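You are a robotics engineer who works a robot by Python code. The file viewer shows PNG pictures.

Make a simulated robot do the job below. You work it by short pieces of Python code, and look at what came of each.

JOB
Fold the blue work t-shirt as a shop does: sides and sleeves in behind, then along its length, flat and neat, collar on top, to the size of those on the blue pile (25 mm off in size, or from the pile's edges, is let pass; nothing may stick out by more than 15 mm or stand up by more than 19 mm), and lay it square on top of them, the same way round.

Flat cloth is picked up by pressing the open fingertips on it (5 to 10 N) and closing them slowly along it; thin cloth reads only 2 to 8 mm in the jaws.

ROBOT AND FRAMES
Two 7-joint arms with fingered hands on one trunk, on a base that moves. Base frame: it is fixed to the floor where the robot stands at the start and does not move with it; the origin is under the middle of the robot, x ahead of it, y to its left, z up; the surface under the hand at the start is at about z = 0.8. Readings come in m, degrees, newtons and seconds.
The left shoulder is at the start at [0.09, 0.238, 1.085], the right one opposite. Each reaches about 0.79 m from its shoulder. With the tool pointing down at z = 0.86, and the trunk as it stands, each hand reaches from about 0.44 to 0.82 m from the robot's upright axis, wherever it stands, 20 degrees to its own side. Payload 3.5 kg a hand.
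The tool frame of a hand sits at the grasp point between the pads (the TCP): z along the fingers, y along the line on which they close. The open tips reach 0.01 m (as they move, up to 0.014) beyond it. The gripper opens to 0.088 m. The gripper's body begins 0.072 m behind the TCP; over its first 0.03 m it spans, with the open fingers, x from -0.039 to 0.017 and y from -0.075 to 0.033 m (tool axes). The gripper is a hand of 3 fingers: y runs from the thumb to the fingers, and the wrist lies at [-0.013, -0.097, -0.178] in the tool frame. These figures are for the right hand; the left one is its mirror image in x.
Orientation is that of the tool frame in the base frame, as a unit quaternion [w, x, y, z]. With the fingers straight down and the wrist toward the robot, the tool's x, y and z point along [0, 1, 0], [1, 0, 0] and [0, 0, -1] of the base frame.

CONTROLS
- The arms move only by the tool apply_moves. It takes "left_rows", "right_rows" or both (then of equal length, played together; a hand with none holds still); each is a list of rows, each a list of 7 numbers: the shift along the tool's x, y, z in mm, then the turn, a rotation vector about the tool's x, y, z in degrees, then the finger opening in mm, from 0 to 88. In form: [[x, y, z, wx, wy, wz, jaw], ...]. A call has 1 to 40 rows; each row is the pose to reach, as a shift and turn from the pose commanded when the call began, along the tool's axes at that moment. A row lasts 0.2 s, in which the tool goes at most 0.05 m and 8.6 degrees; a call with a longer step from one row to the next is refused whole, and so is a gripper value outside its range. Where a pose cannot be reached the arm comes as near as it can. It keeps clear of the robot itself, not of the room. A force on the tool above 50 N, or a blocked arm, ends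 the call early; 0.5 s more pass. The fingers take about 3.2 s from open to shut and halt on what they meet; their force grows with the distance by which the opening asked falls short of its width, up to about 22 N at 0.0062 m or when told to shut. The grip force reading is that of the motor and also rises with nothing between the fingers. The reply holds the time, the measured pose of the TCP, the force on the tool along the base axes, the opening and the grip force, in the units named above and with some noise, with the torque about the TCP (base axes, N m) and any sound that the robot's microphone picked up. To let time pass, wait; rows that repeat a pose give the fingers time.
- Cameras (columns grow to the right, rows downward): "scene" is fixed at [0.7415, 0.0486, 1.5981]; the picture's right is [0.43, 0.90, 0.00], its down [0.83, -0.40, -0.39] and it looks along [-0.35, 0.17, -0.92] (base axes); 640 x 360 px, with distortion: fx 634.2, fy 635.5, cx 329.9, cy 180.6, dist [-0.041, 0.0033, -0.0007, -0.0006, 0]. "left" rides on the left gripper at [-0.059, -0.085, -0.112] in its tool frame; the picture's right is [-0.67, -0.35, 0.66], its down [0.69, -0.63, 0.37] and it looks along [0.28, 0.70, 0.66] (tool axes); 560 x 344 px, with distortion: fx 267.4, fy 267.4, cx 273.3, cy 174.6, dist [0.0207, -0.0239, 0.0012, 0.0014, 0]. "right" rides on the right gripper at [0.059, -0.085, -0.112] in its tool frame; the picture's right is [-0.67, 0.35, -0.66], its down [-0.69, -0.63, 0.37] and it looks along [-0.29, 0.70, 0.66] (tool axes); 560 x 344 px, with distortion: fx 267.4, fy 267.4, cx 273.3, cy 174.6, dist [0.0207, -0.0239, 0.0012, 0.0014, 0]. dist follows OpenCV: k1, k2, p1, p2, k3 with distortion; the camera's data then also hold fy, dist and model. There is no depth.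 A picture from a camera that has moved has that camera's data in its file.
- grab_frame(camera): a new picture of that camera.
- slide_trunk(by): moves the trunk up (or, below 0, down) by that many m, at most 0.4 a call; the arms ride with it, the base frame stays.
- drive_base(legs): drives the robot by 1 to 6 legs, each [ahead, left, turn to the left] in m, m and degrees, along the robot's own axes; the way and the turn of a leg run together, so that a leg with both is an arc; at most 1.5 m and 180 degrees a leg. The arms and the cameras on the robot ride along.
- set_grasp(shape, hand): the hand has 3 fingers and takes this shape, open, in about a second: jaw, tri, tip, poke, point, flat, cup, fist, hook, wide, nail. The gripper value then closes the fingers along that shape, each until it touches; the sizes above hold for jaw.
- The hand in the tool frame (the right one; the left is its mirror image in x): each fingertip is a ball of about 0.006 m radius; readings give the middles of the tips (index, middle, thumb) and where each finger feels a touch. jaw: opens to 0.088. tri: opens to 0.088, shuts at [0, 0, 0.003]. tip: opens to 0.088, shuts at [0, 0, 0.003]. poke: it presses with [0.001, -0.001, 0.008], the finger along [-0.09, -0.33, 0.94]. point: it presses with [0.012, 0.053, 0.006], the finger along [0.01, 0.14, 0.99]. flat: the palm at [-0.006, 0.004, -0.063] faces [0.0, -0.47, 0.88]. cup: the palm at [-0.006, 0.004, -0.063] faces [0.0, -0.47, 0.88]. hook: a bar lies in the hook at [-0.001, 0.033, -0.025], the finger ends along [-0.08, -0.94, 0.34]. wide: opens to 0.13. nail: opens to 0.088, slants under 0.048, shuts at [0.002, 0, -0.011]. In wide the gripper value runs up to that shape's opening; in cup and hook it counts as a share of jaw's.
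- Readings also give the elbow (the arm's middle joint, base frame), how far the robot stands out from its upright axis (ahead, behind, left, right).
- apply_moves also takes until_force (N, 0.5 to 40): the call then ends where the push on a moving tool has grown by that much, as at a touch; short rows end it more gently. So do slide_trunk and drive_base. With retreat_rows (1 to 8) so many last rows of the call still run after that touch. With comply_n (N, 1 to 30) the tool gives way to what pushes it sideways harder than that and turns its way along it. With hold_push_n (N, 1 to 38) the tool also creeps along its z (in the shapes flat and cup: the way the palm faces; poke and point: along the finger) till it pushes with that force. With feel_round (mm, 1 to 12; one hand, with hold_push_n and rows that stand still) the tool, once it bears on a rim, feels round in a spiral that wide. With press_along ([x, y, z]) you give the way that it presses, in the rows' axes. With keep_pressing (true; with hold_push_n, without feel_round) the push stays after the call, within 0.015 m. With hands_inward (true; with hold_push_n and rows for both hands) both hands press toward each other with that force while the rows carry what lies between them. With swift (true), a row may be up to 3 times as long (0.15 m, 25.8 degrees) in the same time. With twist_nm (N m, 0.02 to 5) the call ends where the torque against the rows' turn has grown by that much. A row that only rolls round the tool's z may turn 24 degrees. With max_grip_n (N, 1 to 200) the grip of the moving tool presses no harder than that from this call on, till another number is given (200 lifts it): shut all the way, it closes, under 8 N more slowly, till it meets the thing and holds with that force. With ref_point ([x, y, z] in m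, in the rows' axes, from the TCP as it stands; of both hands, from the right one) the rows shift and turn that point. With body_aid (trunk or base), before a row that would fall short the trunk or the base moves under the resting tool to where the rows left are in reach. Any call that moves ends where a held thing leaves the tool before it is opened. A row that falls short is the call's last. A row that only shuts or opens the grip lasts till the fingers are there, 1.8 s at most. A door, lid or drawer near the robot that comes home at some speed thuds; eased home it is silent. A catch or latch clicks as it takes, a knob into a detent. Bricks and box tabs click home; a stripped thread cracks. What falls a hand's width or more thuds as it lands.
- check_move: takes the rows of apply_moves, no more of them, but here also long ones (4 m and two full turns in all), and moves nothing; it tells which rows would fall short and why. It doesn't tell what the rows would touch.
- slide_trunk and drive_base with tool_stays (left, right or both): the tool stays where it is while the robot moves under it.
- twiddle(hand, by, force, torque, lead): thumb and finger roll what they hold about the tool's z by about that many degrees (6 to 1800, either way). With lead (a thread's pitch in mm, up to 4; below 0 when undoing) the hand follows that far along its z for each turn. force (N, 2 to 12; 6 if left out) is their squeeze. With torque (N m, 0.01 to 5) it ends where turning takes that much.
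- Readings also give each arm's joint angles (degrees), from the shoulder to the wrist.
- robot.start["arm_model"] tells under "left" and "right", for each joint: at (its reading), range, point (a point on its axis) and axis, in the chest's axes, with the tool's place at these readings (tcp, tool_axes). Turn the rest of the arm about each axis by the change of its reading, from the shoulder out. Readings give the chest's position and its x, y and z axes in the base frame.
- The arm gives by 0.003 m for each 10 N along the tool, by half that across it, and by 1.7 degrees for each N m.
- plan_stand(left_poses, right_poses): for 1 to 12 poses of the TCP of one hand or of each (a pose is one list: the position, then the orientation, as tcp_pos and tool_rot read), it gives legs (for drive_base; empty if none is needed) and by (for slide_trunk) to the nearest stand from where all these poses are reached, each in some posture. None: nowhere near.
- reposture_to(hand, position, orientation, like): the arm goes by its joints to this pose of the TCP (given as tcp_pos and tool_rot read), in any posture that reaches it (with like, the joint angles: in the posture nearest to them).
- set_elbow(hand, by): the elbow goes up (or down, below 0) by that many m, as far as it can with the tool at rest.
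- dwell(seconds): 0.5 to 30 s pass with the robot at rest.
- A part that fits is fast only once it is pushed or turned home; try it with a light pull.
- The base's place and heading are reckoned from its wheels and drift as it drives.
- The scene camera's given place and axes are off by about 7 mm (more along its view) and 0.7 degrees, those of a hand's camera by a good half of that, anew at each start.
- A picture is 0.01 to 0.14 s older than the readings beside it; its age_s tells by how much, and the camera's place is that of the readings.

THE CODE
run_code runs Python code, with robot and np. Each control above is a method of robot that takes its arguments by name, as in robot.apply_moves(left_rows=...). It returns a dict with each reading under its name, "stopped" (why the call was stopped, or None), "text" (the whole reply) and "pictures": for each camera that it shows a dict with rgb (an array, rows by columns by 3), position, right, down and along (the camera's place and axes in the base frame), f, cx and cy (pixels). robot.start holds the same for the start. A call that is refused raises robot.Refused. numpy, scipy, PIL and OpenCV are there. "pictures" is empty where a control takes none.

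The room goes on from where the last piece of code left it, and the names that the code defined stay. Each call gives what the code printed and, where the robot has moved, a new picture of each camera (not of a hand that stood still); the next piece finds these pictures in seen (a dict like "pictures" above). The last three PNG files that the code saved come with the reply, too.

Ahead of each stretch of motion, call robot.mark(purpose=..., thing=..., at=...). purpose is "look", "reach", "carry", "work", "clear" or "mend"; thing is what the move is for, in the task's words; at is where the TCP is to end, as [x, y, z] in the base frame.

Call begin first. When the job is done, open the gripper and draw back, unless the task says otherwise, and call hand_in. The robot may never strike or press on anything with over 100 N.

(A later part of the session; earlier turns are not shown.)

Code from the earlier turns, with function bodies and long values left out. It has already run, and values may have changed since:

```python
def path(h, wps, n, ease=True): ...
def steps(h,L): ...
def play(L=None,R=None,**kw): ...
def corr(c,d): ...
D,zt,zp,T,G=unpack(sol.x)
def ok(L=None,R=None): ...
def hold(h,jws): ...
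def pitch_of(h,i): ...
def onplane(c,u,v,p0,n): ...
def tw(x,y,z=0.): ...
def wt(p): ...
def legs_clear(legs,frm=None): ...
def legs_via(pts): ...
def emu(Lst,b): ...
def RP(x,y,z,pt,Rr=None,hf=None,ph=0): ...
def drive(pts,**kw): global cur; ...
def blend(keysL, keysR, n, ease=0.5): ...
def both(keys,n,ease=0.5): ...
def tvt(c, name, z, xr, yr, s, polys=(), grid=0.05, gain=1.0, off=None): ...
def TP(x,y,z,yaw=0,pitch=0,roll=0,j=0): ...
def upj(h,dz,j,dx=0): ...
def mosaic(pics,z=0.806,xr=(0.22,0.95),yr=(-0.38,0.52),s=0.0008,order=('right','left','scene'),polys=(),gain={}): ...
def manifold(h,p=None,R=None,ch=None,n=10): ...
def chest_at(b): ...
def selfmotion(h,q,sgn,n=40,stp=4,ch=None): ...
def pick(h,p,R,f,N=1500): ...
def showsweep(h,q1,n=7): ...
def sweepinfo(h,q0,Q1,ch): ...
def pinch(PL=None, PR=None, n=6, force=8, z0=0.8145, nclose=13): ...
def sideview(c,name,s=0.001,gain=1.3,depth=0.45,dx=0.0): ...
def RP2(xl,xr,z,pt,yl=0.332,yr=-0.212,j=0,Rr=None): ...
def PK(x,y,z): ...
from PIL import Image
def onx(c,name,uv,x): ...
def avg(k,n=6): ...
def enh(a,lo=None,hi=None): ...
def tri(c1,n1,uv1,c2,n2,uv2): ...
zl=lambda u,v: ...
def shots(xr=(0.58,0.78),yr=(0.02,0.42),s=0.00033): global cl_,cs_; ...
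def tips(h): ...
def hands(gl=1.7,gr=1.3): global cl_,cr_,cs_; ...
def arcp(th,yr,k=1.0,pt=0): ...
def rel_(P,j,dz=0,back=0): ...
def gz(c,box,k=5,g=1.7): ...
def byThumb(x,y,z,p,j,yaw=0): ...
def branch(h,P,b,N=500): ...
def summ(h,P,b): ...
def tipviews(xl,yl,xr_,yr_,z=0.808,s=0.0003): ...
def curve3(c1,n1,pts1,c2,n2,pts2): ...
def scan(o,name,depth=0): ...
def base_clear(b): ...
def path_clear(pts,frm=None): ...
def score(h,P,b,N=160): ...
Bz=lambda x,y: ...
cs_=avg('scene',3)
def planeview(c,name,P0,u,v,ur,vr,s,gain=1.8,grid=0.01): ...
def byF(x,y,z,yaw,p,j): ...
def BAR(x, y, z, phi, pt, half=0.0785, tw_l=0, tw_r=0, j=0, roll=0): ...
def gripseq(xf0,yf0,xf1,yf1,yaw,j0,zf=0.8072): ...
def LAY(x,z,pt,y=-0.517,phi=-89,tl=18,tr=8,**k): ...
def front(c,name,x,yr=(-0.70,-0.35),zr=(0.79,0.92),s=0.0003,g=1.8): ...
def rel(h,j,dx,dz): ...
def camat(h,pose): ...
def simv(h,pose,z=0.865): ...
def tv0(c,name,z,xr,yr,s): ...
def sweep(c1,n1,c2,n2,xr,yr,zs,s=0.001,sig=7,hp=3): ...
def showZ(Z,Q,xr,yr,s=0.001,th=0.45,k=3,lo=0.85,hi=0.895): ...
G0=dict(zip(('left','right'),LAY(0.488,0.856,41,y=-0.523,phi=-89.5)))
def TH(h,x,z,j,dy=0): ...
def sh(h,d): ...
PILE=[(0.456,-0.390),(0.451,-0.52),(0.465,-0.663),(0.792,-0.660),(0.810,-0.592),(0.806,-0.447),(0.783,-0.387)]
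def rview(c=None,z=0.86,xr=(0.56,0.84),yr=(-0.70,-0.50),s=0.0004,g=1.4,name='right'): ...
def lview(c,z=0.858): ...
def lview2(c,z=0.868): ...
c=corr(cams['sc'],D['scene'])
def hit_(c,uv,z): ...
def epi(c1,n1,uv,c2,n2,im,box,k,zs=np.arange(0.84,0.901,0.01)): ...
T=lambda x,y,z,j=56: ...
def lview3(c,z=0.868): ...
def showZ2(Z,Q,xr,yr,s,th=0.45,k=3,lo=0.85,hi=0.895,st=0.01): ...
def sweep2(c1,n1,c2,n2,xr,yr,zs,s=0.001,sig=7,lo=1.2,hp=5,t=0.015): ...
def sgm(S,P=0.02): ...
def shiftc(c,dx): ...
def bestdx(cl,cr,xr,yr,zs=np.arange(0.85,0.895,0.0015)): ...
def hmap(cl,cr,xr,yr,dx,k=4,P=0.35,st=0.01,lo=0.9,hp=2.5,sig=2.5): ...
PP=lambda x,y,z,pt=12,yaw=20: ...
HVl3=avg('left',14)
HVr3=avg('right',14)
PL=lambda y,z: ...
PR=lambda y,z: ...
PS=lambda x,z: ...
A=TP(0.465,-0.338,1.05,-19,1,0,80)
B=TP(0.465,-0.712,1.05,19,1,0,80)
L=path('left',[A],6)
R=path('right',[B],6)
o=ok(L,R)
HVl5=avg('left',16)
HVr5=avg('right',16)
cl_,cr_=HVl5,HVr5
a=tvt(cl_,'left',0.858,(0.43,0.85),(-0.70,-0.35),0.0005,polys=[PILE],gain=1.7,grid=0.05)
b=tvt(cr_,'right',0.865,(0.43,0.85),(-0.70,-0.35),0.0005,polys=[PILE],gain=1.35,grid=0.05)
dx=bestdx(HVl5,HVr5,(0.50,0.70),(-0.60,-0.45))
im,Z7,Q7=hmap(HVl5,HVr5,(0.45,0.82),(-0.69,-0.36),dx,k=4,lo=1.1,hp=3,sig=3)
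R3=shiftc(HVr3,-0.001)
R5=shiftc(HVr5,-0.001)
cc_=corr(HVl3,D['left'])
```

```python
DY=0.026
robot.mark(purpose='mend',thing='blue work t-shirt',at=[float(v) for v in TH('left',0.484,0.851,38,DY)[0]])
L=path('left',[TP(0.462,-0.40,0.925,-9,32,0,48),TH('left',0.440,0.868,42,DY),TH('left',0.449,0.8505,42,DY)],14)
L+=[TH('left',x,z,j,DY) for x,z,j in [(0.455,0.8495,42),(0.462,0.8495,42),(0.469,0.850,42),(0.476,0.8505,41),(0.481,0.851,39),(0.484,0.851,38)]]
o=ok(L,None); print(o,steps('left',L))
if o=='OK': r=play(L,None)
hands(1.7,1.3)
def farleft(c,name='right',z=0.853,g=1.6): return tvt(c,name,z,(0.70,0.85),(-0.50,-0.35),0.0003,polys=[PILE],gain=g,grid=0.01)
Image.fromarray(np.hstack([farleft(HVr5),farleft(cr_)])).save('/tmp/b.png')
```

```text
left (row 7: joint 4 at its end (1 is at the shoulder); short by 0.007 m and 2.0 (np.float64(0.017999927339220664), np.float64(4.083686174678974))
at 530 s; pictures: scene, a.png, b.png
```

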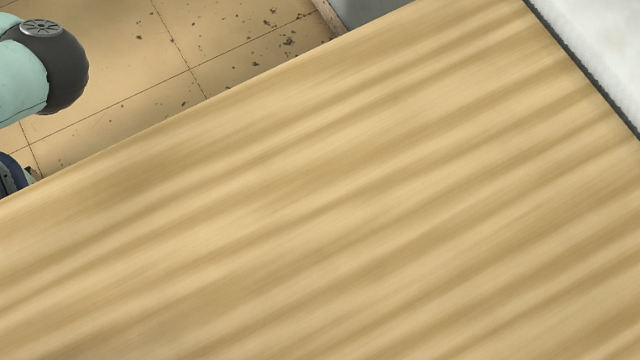

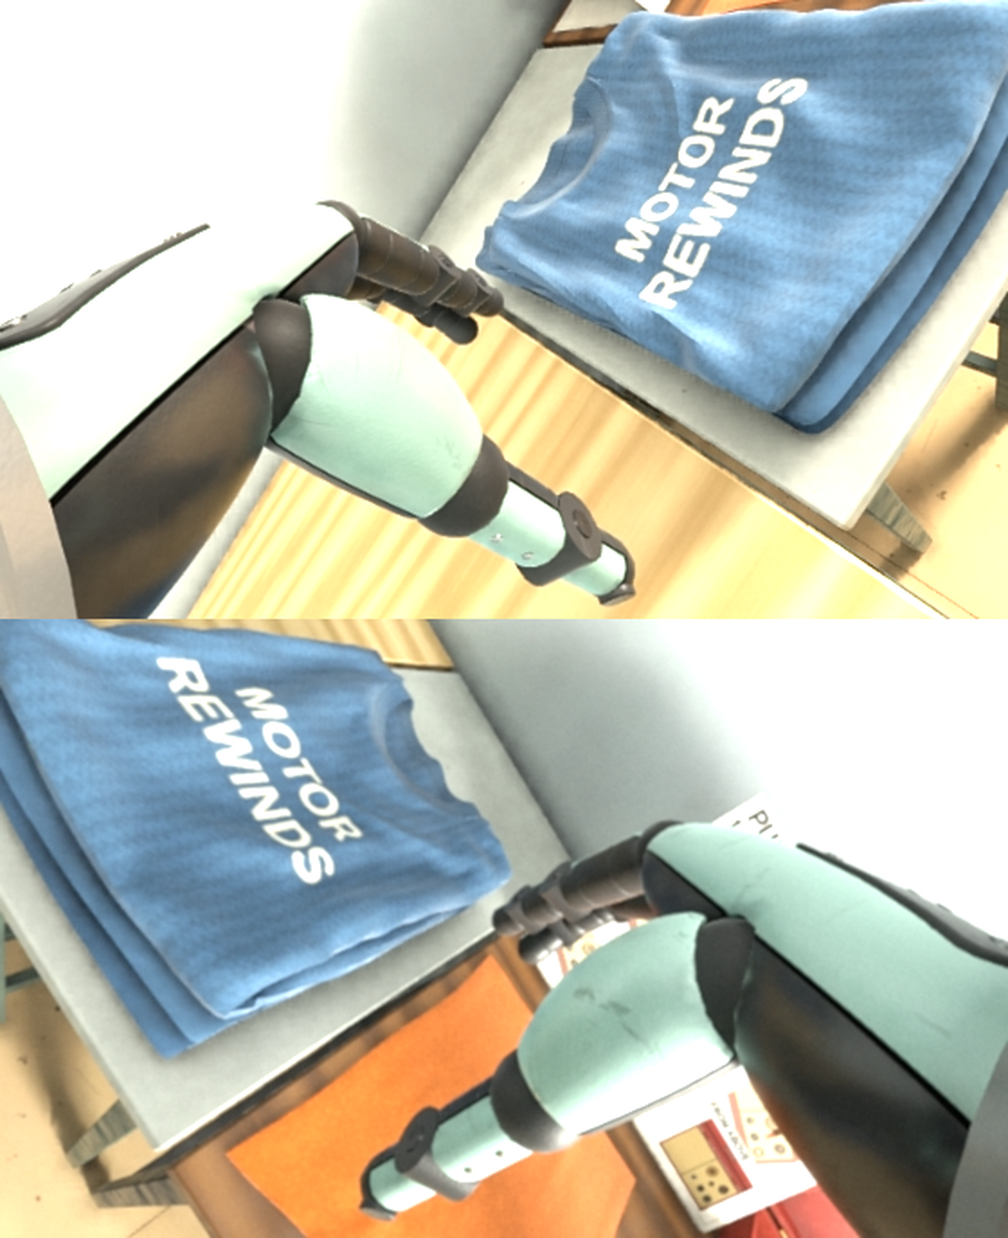

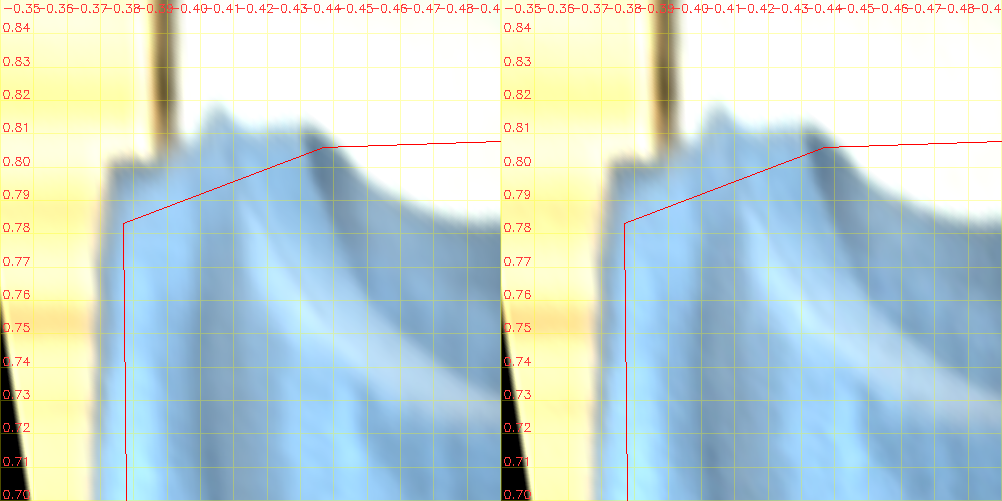

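```python
hands()
im=tvt(cr_,'right',0.858,(0.42,0.86),(-0.72,-0.33),0.0005,polys=[PILE],gain=1.5,grid=0.05)
Image.fromarray(im).save('/tmp/b.png')
Image.fromarray(farleft(cr_)).resize((900,900),Image.LANCZOS).save('/tmp/c.png')
print(PILE)
print({h:(wt(G0[h][0]),) for h in G0})
```

```text
[(0.456, -0.39), (0.451, -0.52), (0.465, -0.663), (0.792, -0.66), (0.81, -0.592), (0.806, -0.447), (0.783, -0.387)]
{'left': (array([ 0.48732108, -0.44520296,  0.856     ]),), 'right': (array([ 0.48867892, -0.60079704,  0.856     ]),)}
at 530 s; pictures: a.png, b.png, c.png
```

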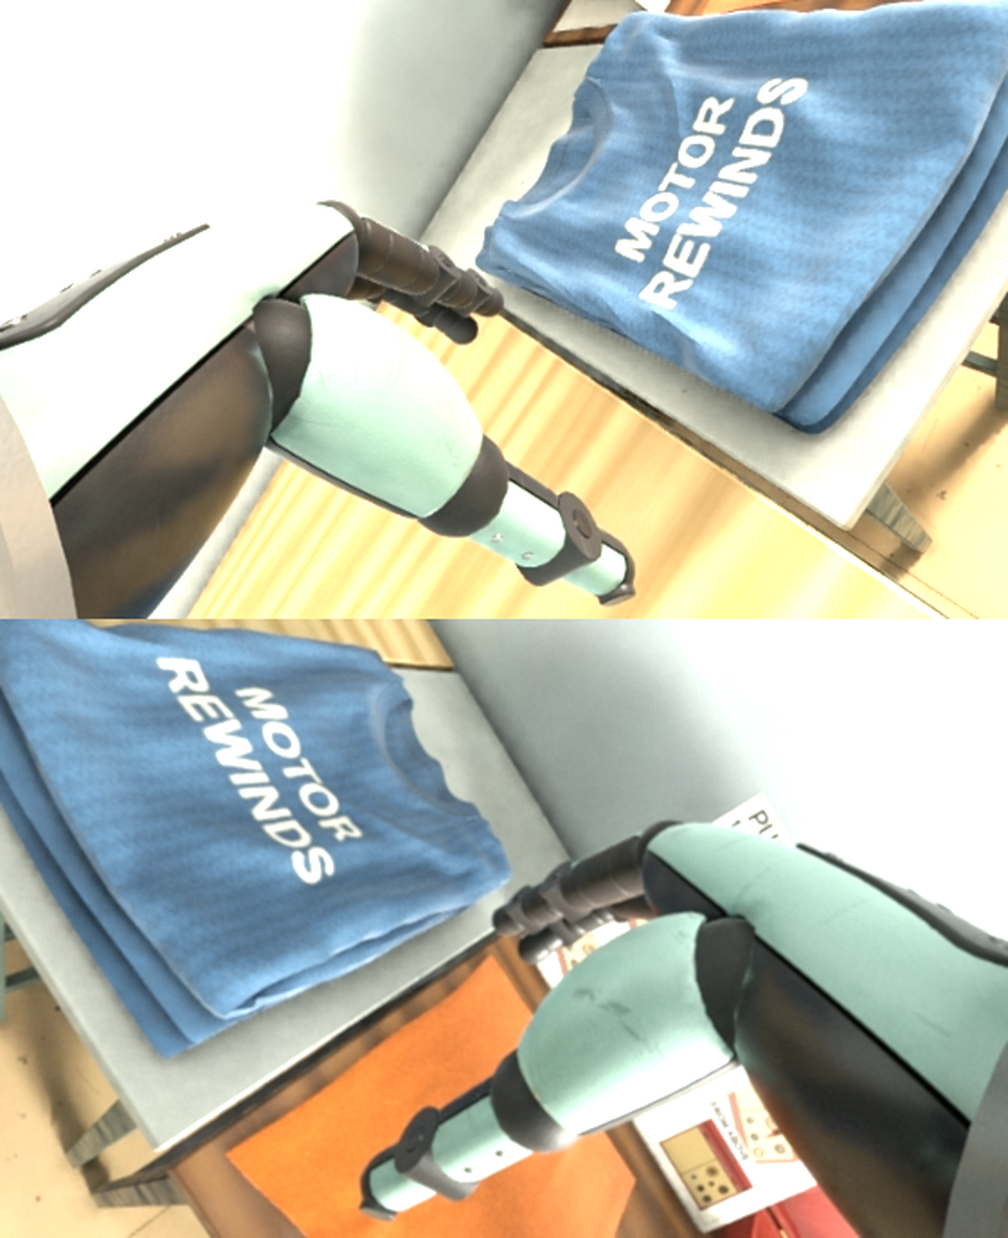

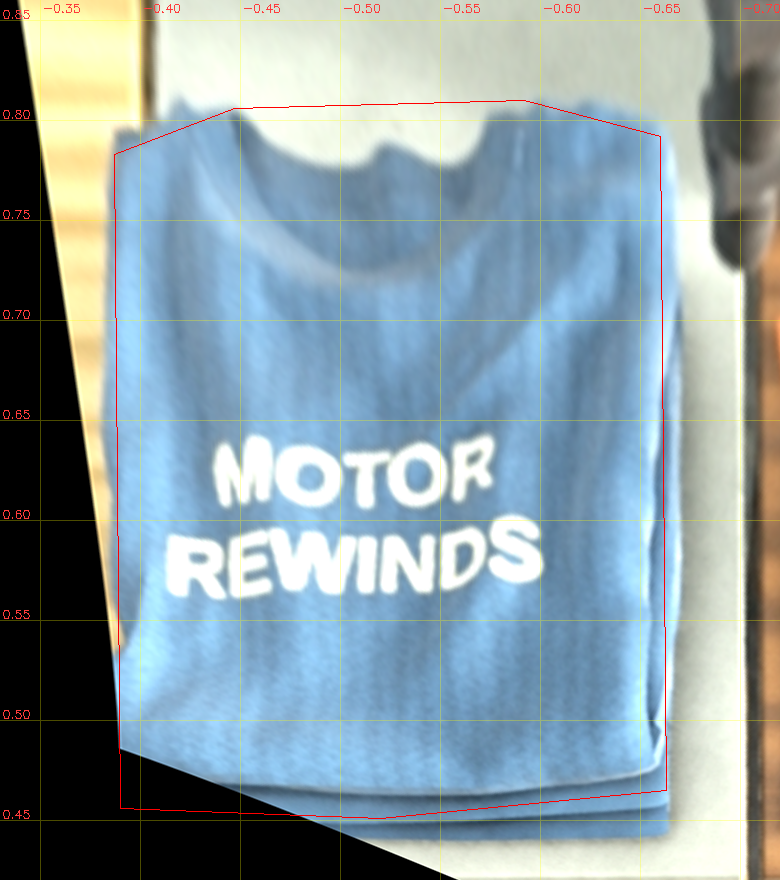

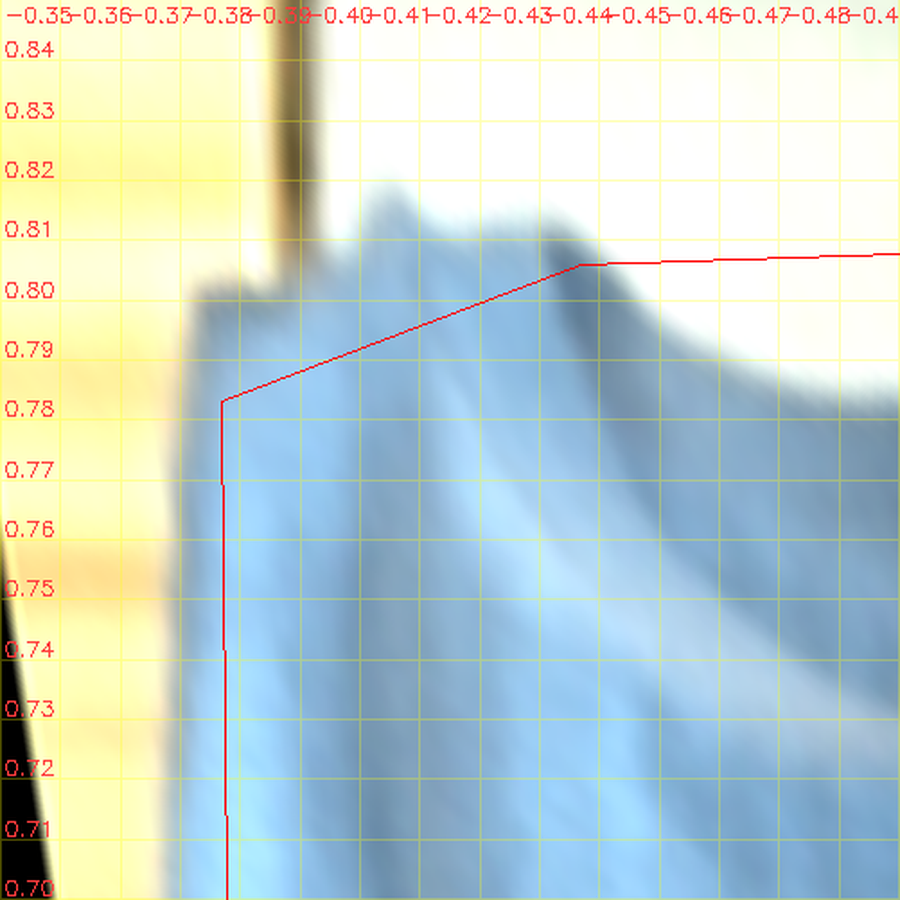

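```python
a=tvt(cl_,'left',0.858,(0.42,0.86),(-0.72,-0.33),0.0005,polys=[PILE],gain=1.6,grid=0.05)
Image.fromarray(a).save('/tmp/a.png')
Image.fromarray(farleft(cl_,'left',0.856,1.7)).resize((900,900),Image.LANCZOS).save('/tmp/b.png')
Image.fromarray(np.clip(cs_['rgb'],0,255).astype(np.uint8)).resize((1280,720),Image.LANCZOS).save('/tmp/c.png')
DY=0.026
A=TH('left',0.449,0.8505,42,DY)
print(wt(A[0]))
for mid in [TP(0.485,-0.41,0.93,-9,25,0,55),TP(0.475,-0.40,0.93,-9,25,0,55),TP(0.49,-0.40,0.95,-9,20,0,55)]:
    L=path('left',[mid,TH('left',0.447,0.862,42,DY),A],14)
    print(ok(L),steps('left',L))
for x in (0.44,0.43,0.42,0.41):
    L=path('left',[TP(0.485,-0.41,0.93,-9,25,0,55),TH('left',0.46,0.862,42,DY),TH('left',x,0.851,50,DY)],16)
    print(x,ok(L))
```

```text
[ 0.4675757  -0.42263308  0.87047182]
OK (np.float64(0.018626569880518504), np.float64(4.418339075023243))
OK (np.float64(0.01794521425131743), np.float64(4.339101838812936))
OK (np.float64(0.018285055142364358), np.float64(4.427935482838552))
0.44 OK
0.43 OK
0.42 OK
0.41 OK
at 530 s; pictures: scene, a.png, b.png, c.png
```

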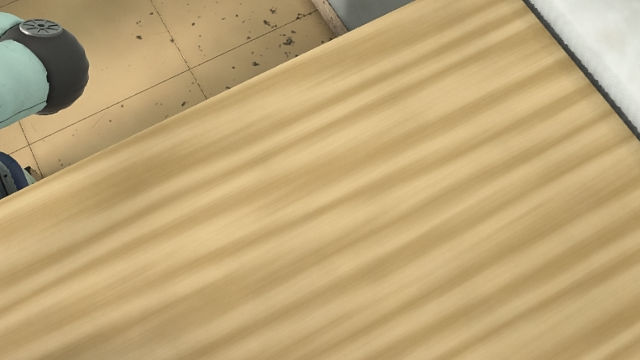

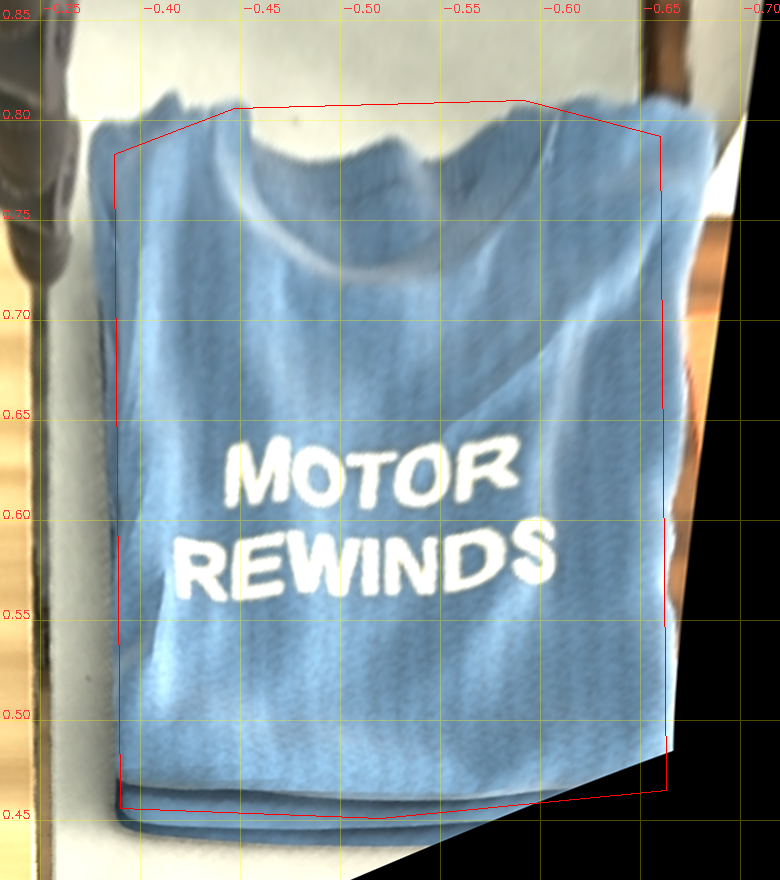

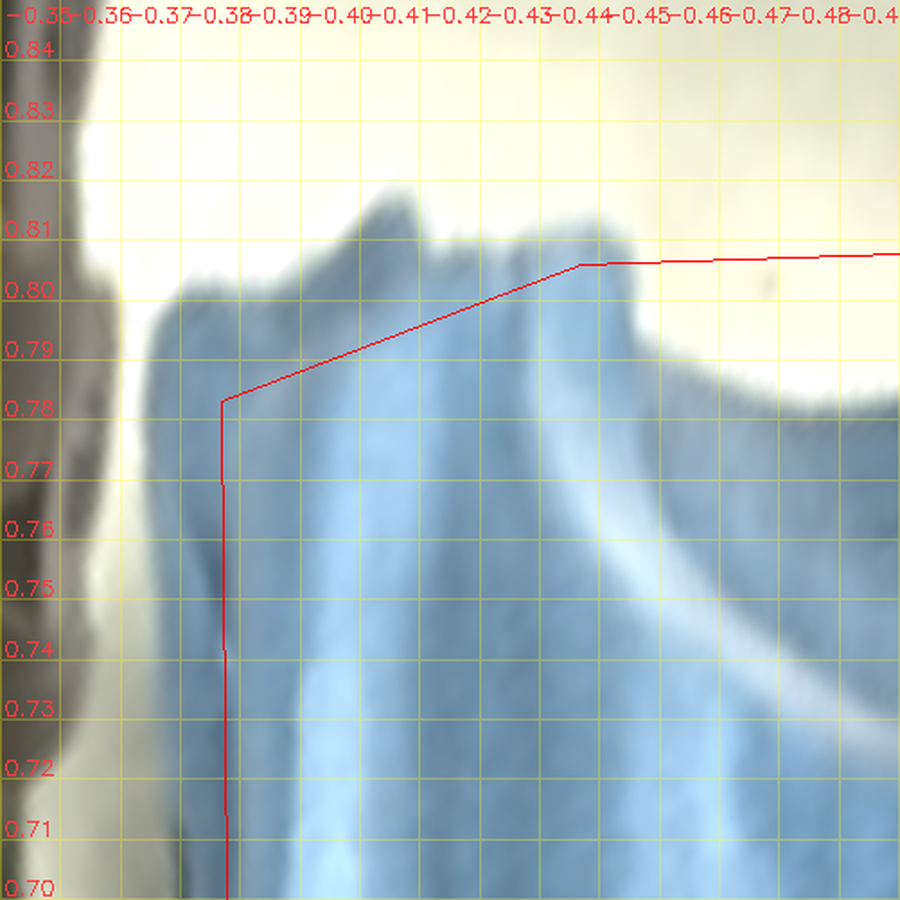

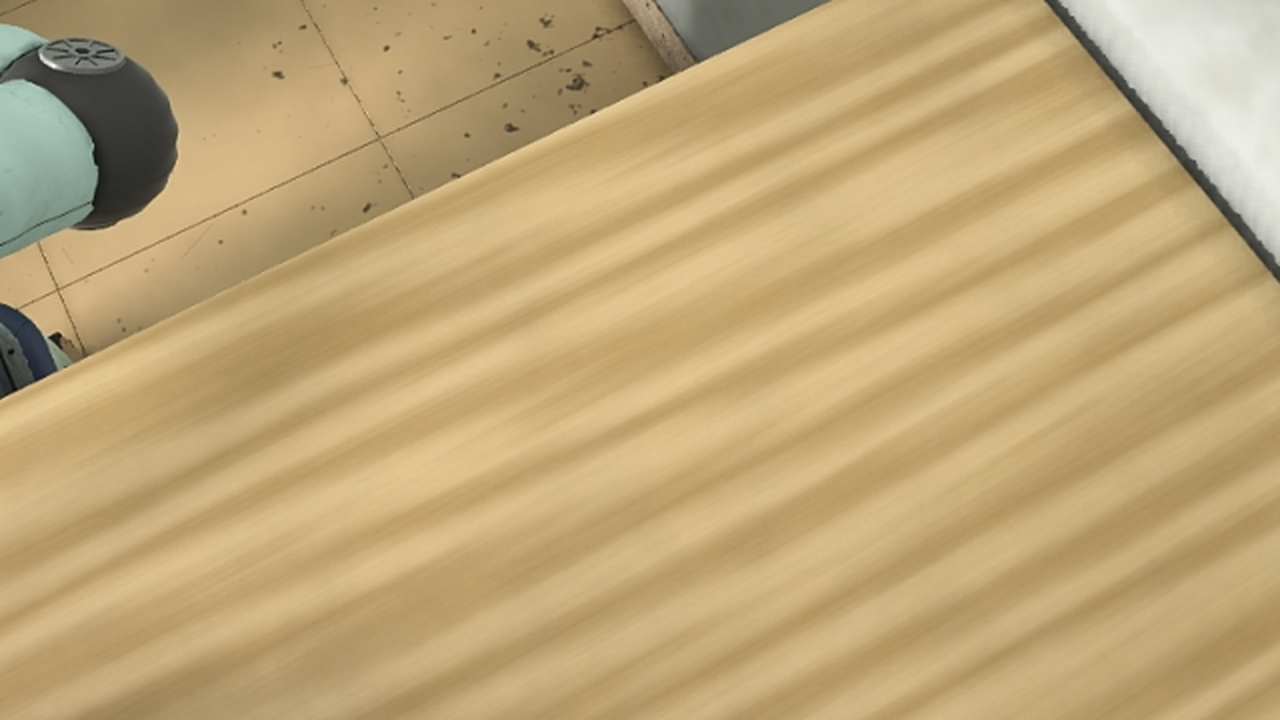

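```python
A=TH('left',0.449,0.8505,42,DY)
L=path('left',[TP(0.475,-0.40,0.93,-9,25,0,55),TH('left',0.447,0.862,42,DY),A],13)
print(ok(L),steps('left',L))
robot.mark(purpose='mend',thing='blue work t-shirt',at=[float(v) for v in A[0]])
r=play(L)
hands()
print(tips(r,'left') if 'tips' in globals() else '')
```

```text
OK (np.float64(0.019300739196388045), np.float64(4.771979073827219))
t 532.7 stopped None
left [0.4906, -0.3954, 0.8687] F [-0.7, 1.5, 1.3] w 0.0398 g 0.1 J [39.5, 41.7, -56.8, 137.6, 3.2, -103.5, 95.6] elb [0.239, -0.112, 0.877]
right [0.5046, -0.6847, 1.0501] F [1.7, -0.7, -0.7] w 0.0799 g 0.0 J [67.9, 60.9, -14.5, 127.5, 119.6, -130.7, 93.1] elb [0.36, -0.953, 1.049]
  | left joints allow a turn about the tool's z of: [270.0, -70.0]
  | robot x, y, heading: [0.0277, -0.5289, 3.6]
  | chest position: [0.0636, -0.5233, 1.0896]
  | stops so far: 1
Traceback (most recent call last):
  File "code240", line 8, in <module>
    print(tips(r,'left') if 'tips' in globals() else '')
          ~~~~^^^^^^^^^^
TypeError: tips() takes 1 positional argument but 2 were given
at 533 s; pictures: scene, left, a.png
```

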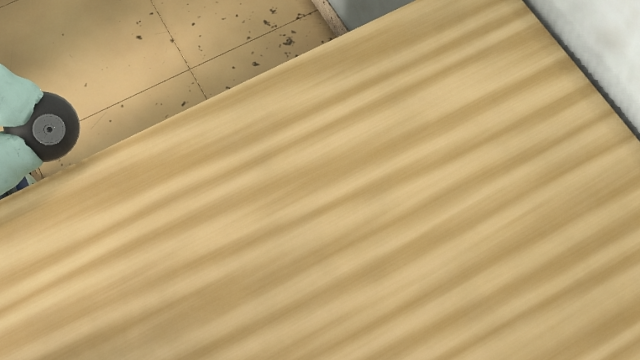

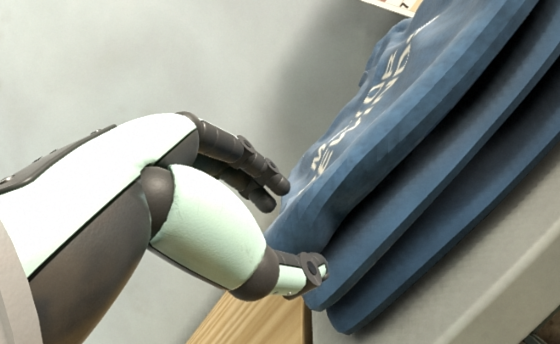

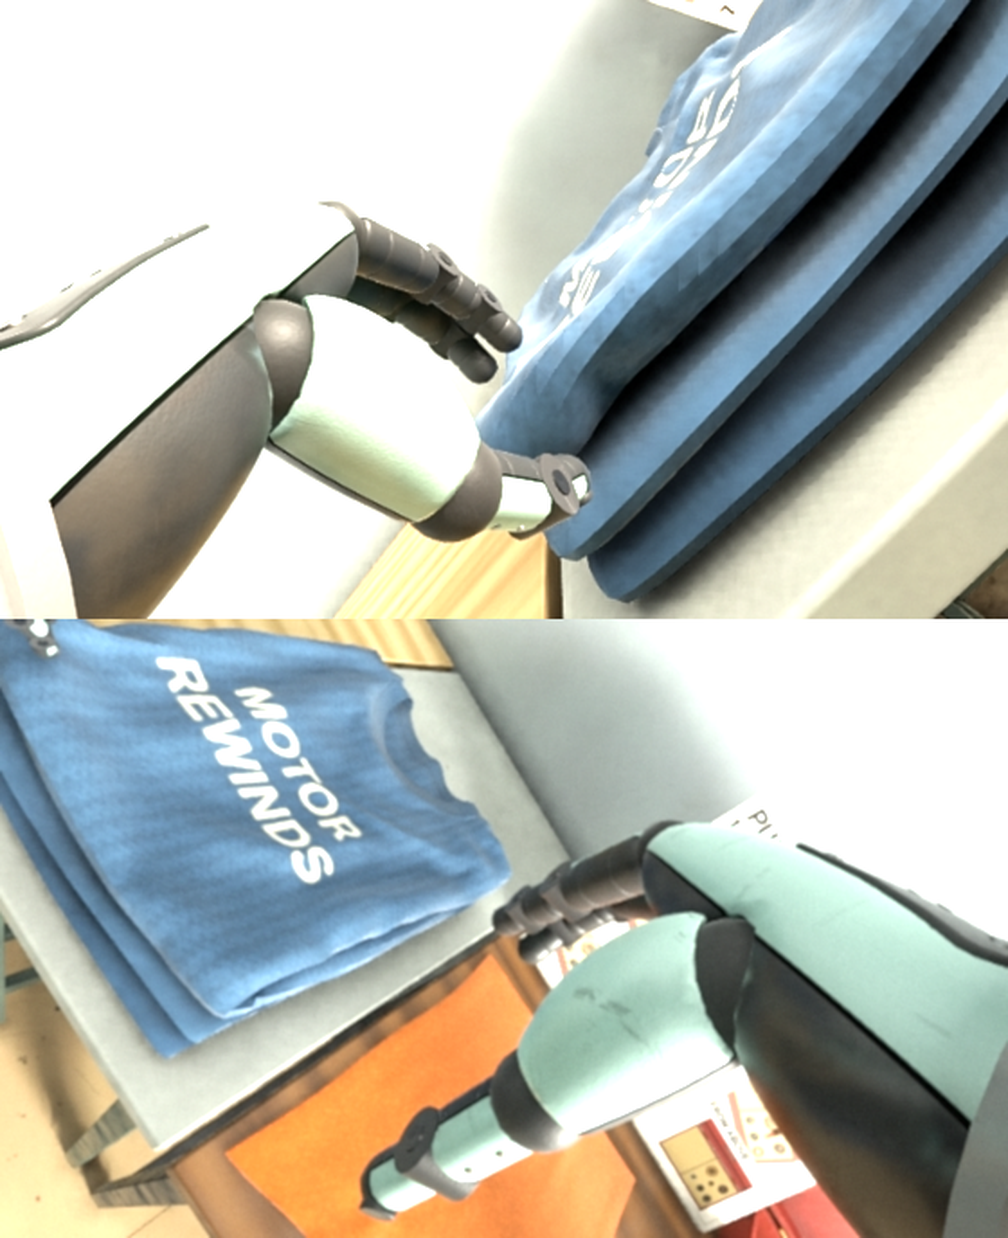

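```python
print(tips(r))
print([l for l in r['text'].split('\n') if 'touch' in l or 'tip' in l])
c=cl_['rgb'][150:344,220:420]
Image.fromarray(np.clip(c*2.2,0,255).astype(np.uint8)).resize((1000,970),Image.LANCZOS).save('/tmp/b.png')
```

```text
Traceback (most recent call last):
  File "code241", line 2, in <module>
    print(tips(r))
          ~~~~^^^
  File "code102", line 12, in tips
    p,Rm=cur[h]; return [wt(p+Rm@np.array(t))[None] for t in last[h+'_fingertips']]
         ~~~^^^
TypeError: unhashable type: 'dict'
at 533 s; pictures: none, as the robot has not moved
```

```python
print(tips('left'))
print([l for l in r['text'].split('\n') if 'touch' in l or 'tip' in l])
c=cl_['rgb'][150:344,220:420]
Image.fromarray(np.clip(c*2.2,0,255).astype(np.uint8)).resize((1000,970),Image.LANCZOS).save('/tmp/b.png')
```

```text
[array([[ 0.489581  , -0.43241242,  0.88438049]]), array([[ 0.48911014, -0.41776093,  0.88584744]]), array([[ 0.45067806, -0.41791917,  0.85370075]])]
['left_fingertips: [[-0.0056, 0.027, 0.0036], [0.009, 0.0252, 0.0028], [0.0007, -0.0242, 0.0017]]', 'right_fingertips: [[0.0054, 0.0458, 0.0021], [-0.0087, 0.0457, 0.0031], [0.0001, -0.0469, 0.0026]]']
at 533 s; pictures: b.png
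```

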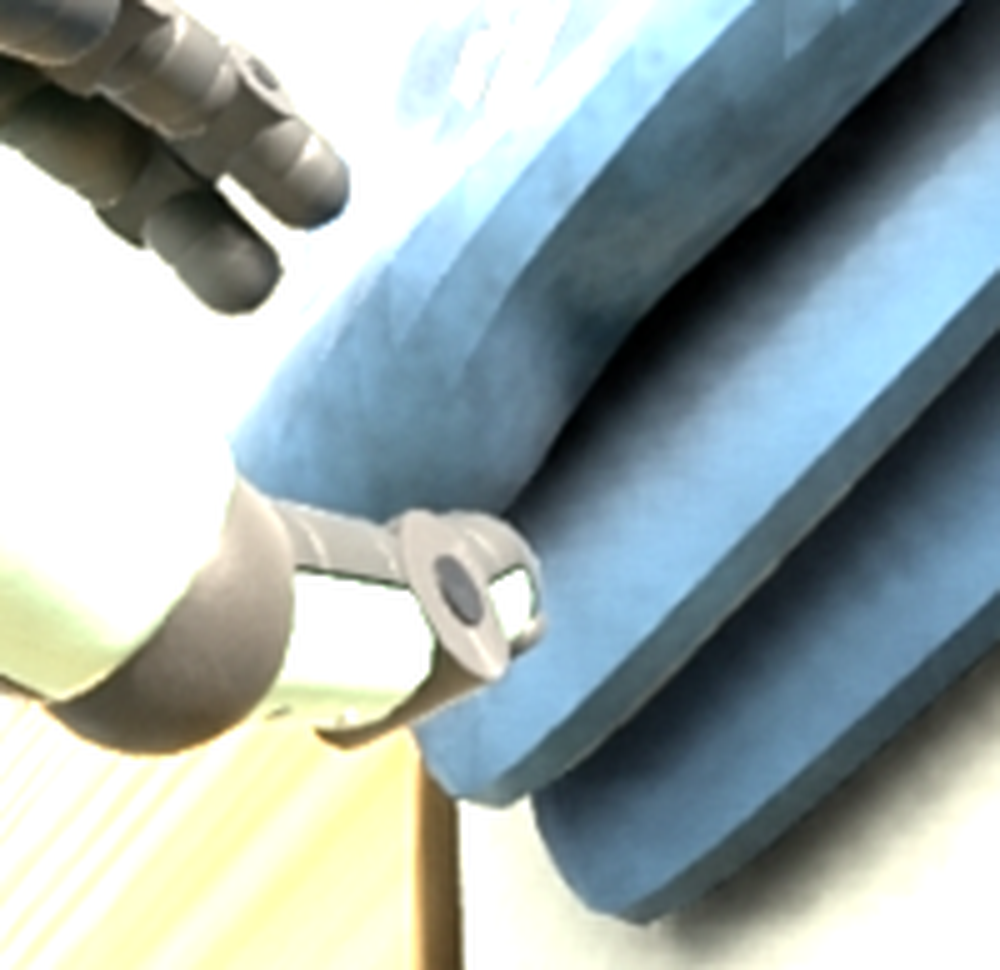

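```python
B=TH('left',0.484,0.8505,38,DY)
L=path('left',[TH('left',0.462,0.8495,41,DY),B],6)
L+=[TH('left',0.484,0.851+0.0002*i,j,DY) for i,j in enumerate([33,28,23,18,13,8,3,0,0,0])]
print(ok(L),steps('left',L))
robot.mark(purpose='mend',thing='blue work t-shirt',at=[float(v) for v in L[-1][0]])
r=play(L)
hands()
print(tips('left'))
Image.fromarray(np.hstack([farleft(HVr5),farleft(cr_)])).resize((1400,700),Image.LANCZOS).save('/tmp/b.png')
```

```text
OK (np.float64(0.006837271251930288), np.float64(1.3137846965746048e-14))
t 536.4 stopped None
left [0.5096, -0.392, 0.858] F [-1.6, 0.3, 4.0] w 0.0082 g 22.4 J [40.7, 42.8, -56.9, 133.4, 2.2, -98.5, 96.3] elb [0.244, -0.108, 0.885]
right [0.5044, -0.685, 1.0501] F [1.8, -0.6, -0.7] w 0.0799 g 0.0 J [67.8, 60.8, -14.4, 127.5, 119.4, -130.7, 93.1] elb [0.36, -0.953, 1.049]
  | left joints allow a turn about the tool's z of: [120.0, -70.0]
  | robot x, y, heading: [0.0277, -0.5289, 3.6]
  | chest position: [0.0632, -0.5236, 1.0902]
  | stops so far: 1
[array([[ 0.49603867, -0.42503946,  0.86266852]]), array([[ 0.49714141, -0.41203272,  0.86608447]]), array([[ 0.48352429, -0.41966298,  0.85402075]])]
at 538 s; pictures: scene, left, a.png, b.png
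```

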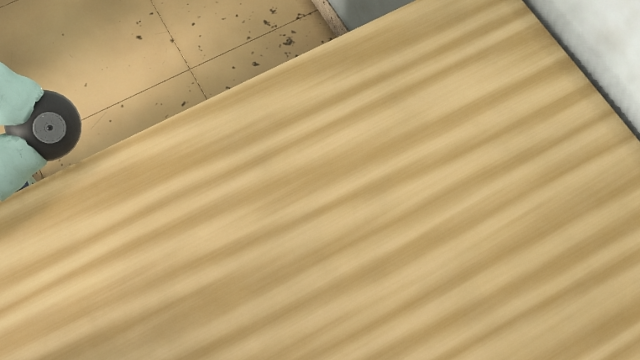

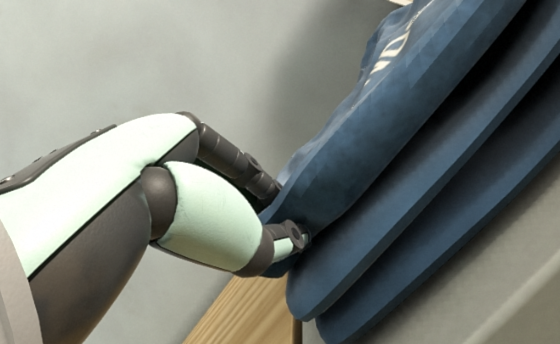

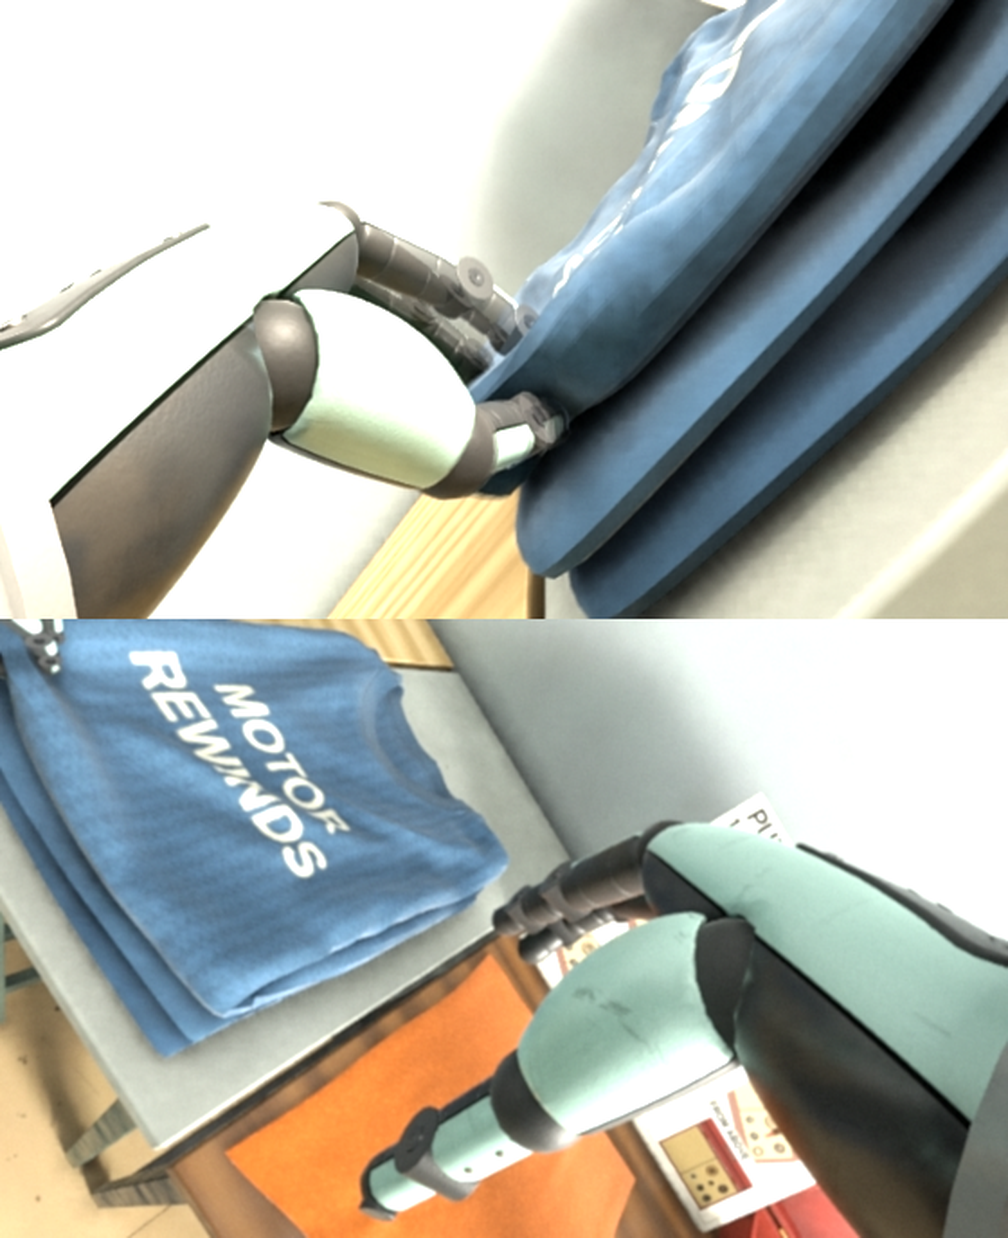

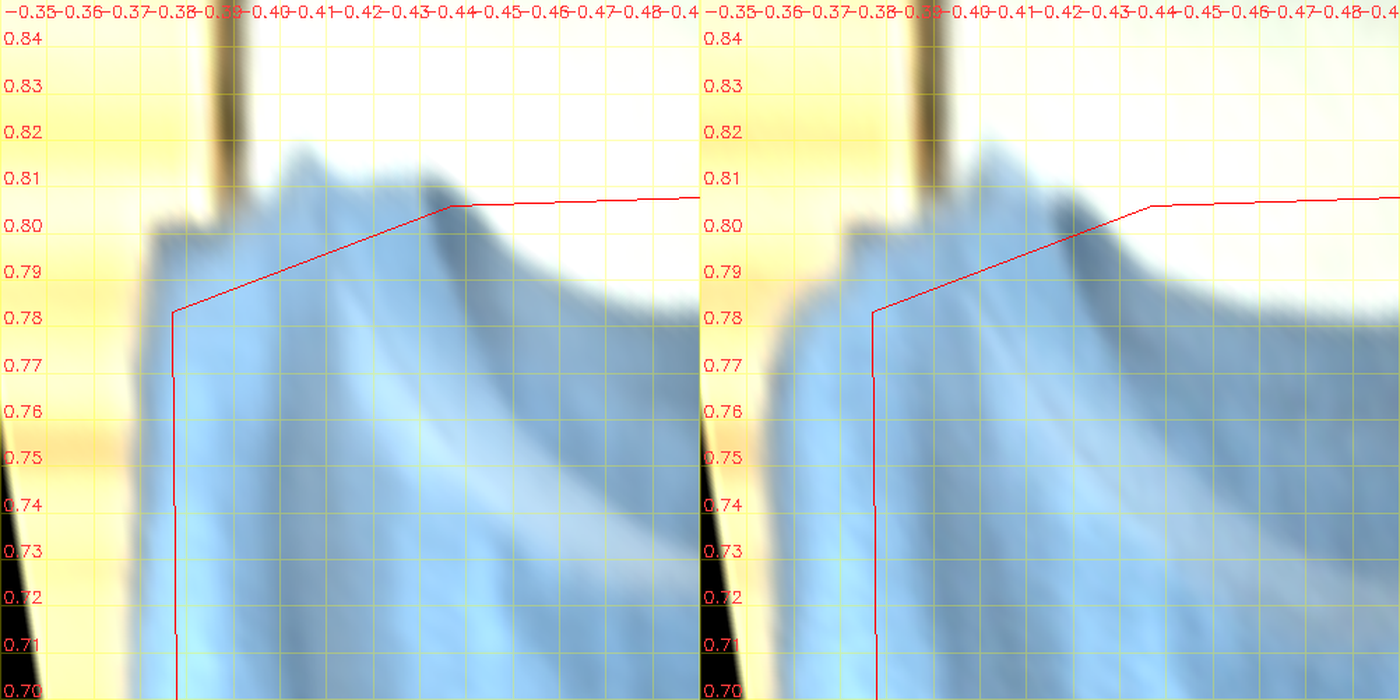

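```python
def full(c,name='right',z=0.862,g=1.5): return tvt(c,name,z,(0.42,0.86),(-0.72,-0.33),0.0005,polys=[PILE],gain=g,grid=0.05)
Image.fromarray(np.hstack([full(HVr5),full(cr_)])).save('/tmp/b.png')
Hg=cr_
```

```text
at 538 s; pictures: b.png
```

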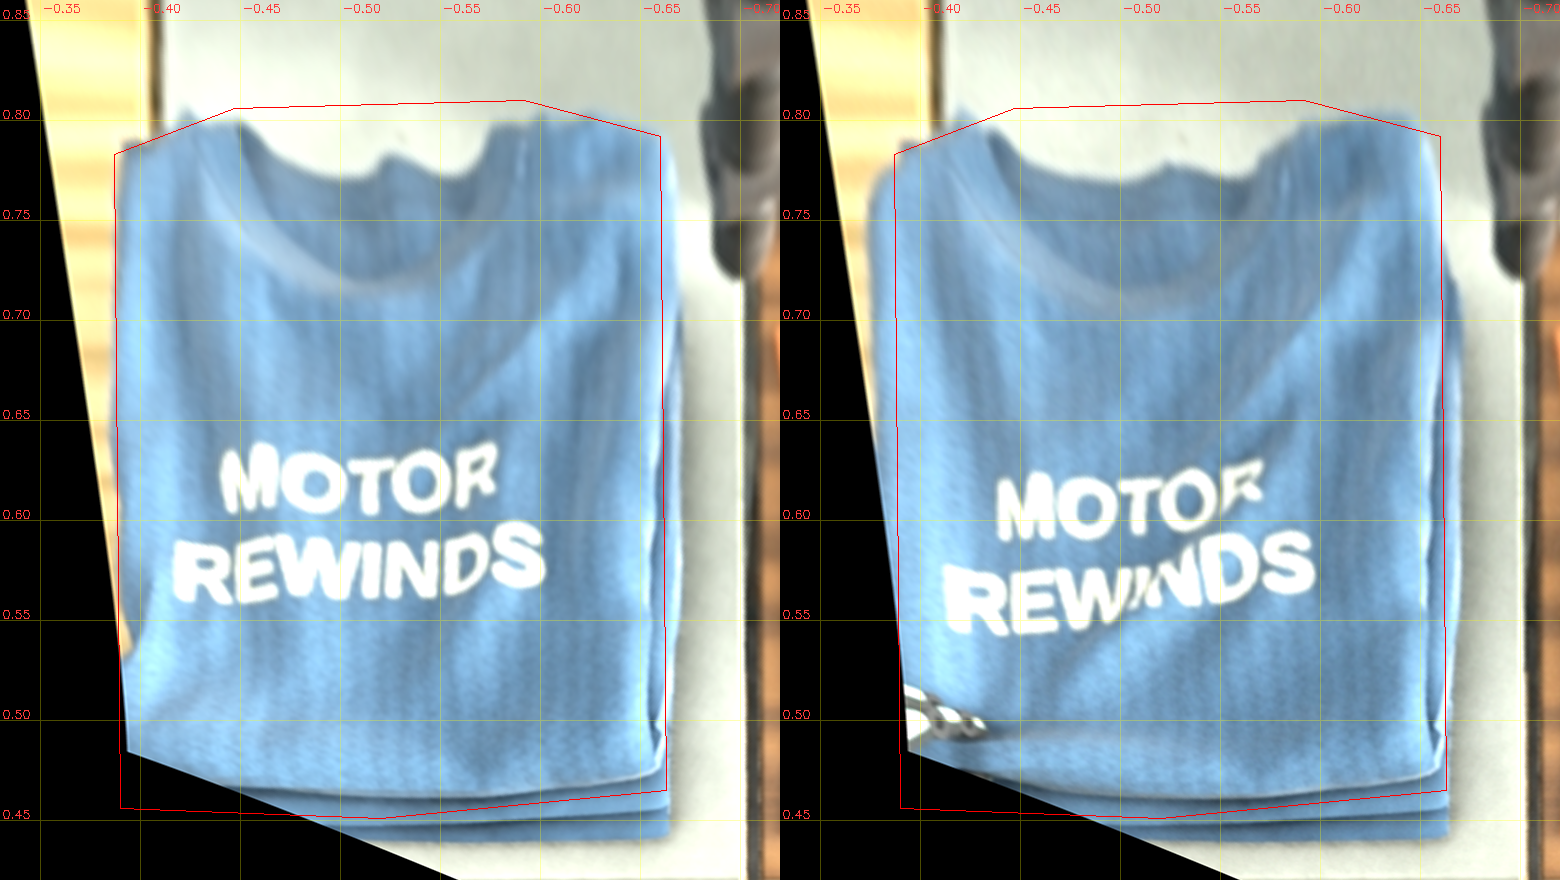

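```python
E=sh('left',(-0.018,0,0.002))
L=path('left',[E],5)
print(ok(L))
robot.mark(purpose='mend',thing='blue work t-shirt',at=[float(v) for v in E[0]])
r=play(L)
hands()
Image.fromarray(np.hstack([farleft(HVr5),farleft(cr_)])).resize((1400,700),Image.LANCZOS).save('/tmp/b.png')
Image.fromarray(np.hstack([full(Hg),full(cr_)])).save('/tmp/c.png')
```

```text
OK
t 539.3 stopped None
left [0.4921, -0.3926, 0.8597] F [0.8, -0.4, 1.7] w 0.0051 g 21.9 J [38.4, 42.3, -57.2, 136.4, 1.1, -100.9, 95.7] elb [0.233, -0.108, 0.877]
right [0.5047, -0.6849, 1.05] F [1.8, -0.6, -0.8] w 0.0799 g 0.0 J [67.8, 60.8, -14.4, 127.5, 119.4, -130.7, 93.1] elb [0.36, -0.953, 1.049]
  | left joints allow a turn about the tool's z of: [250.0, -70.0]
  | robot x, y, heading: [0.0278, -0.5289, 3.6]
  | chest position: [0.0636, -0.5234, 1.0901]
  | stops so far: 1
at 541 s; pictures: scene, left, a.png, b.png, c.png
```

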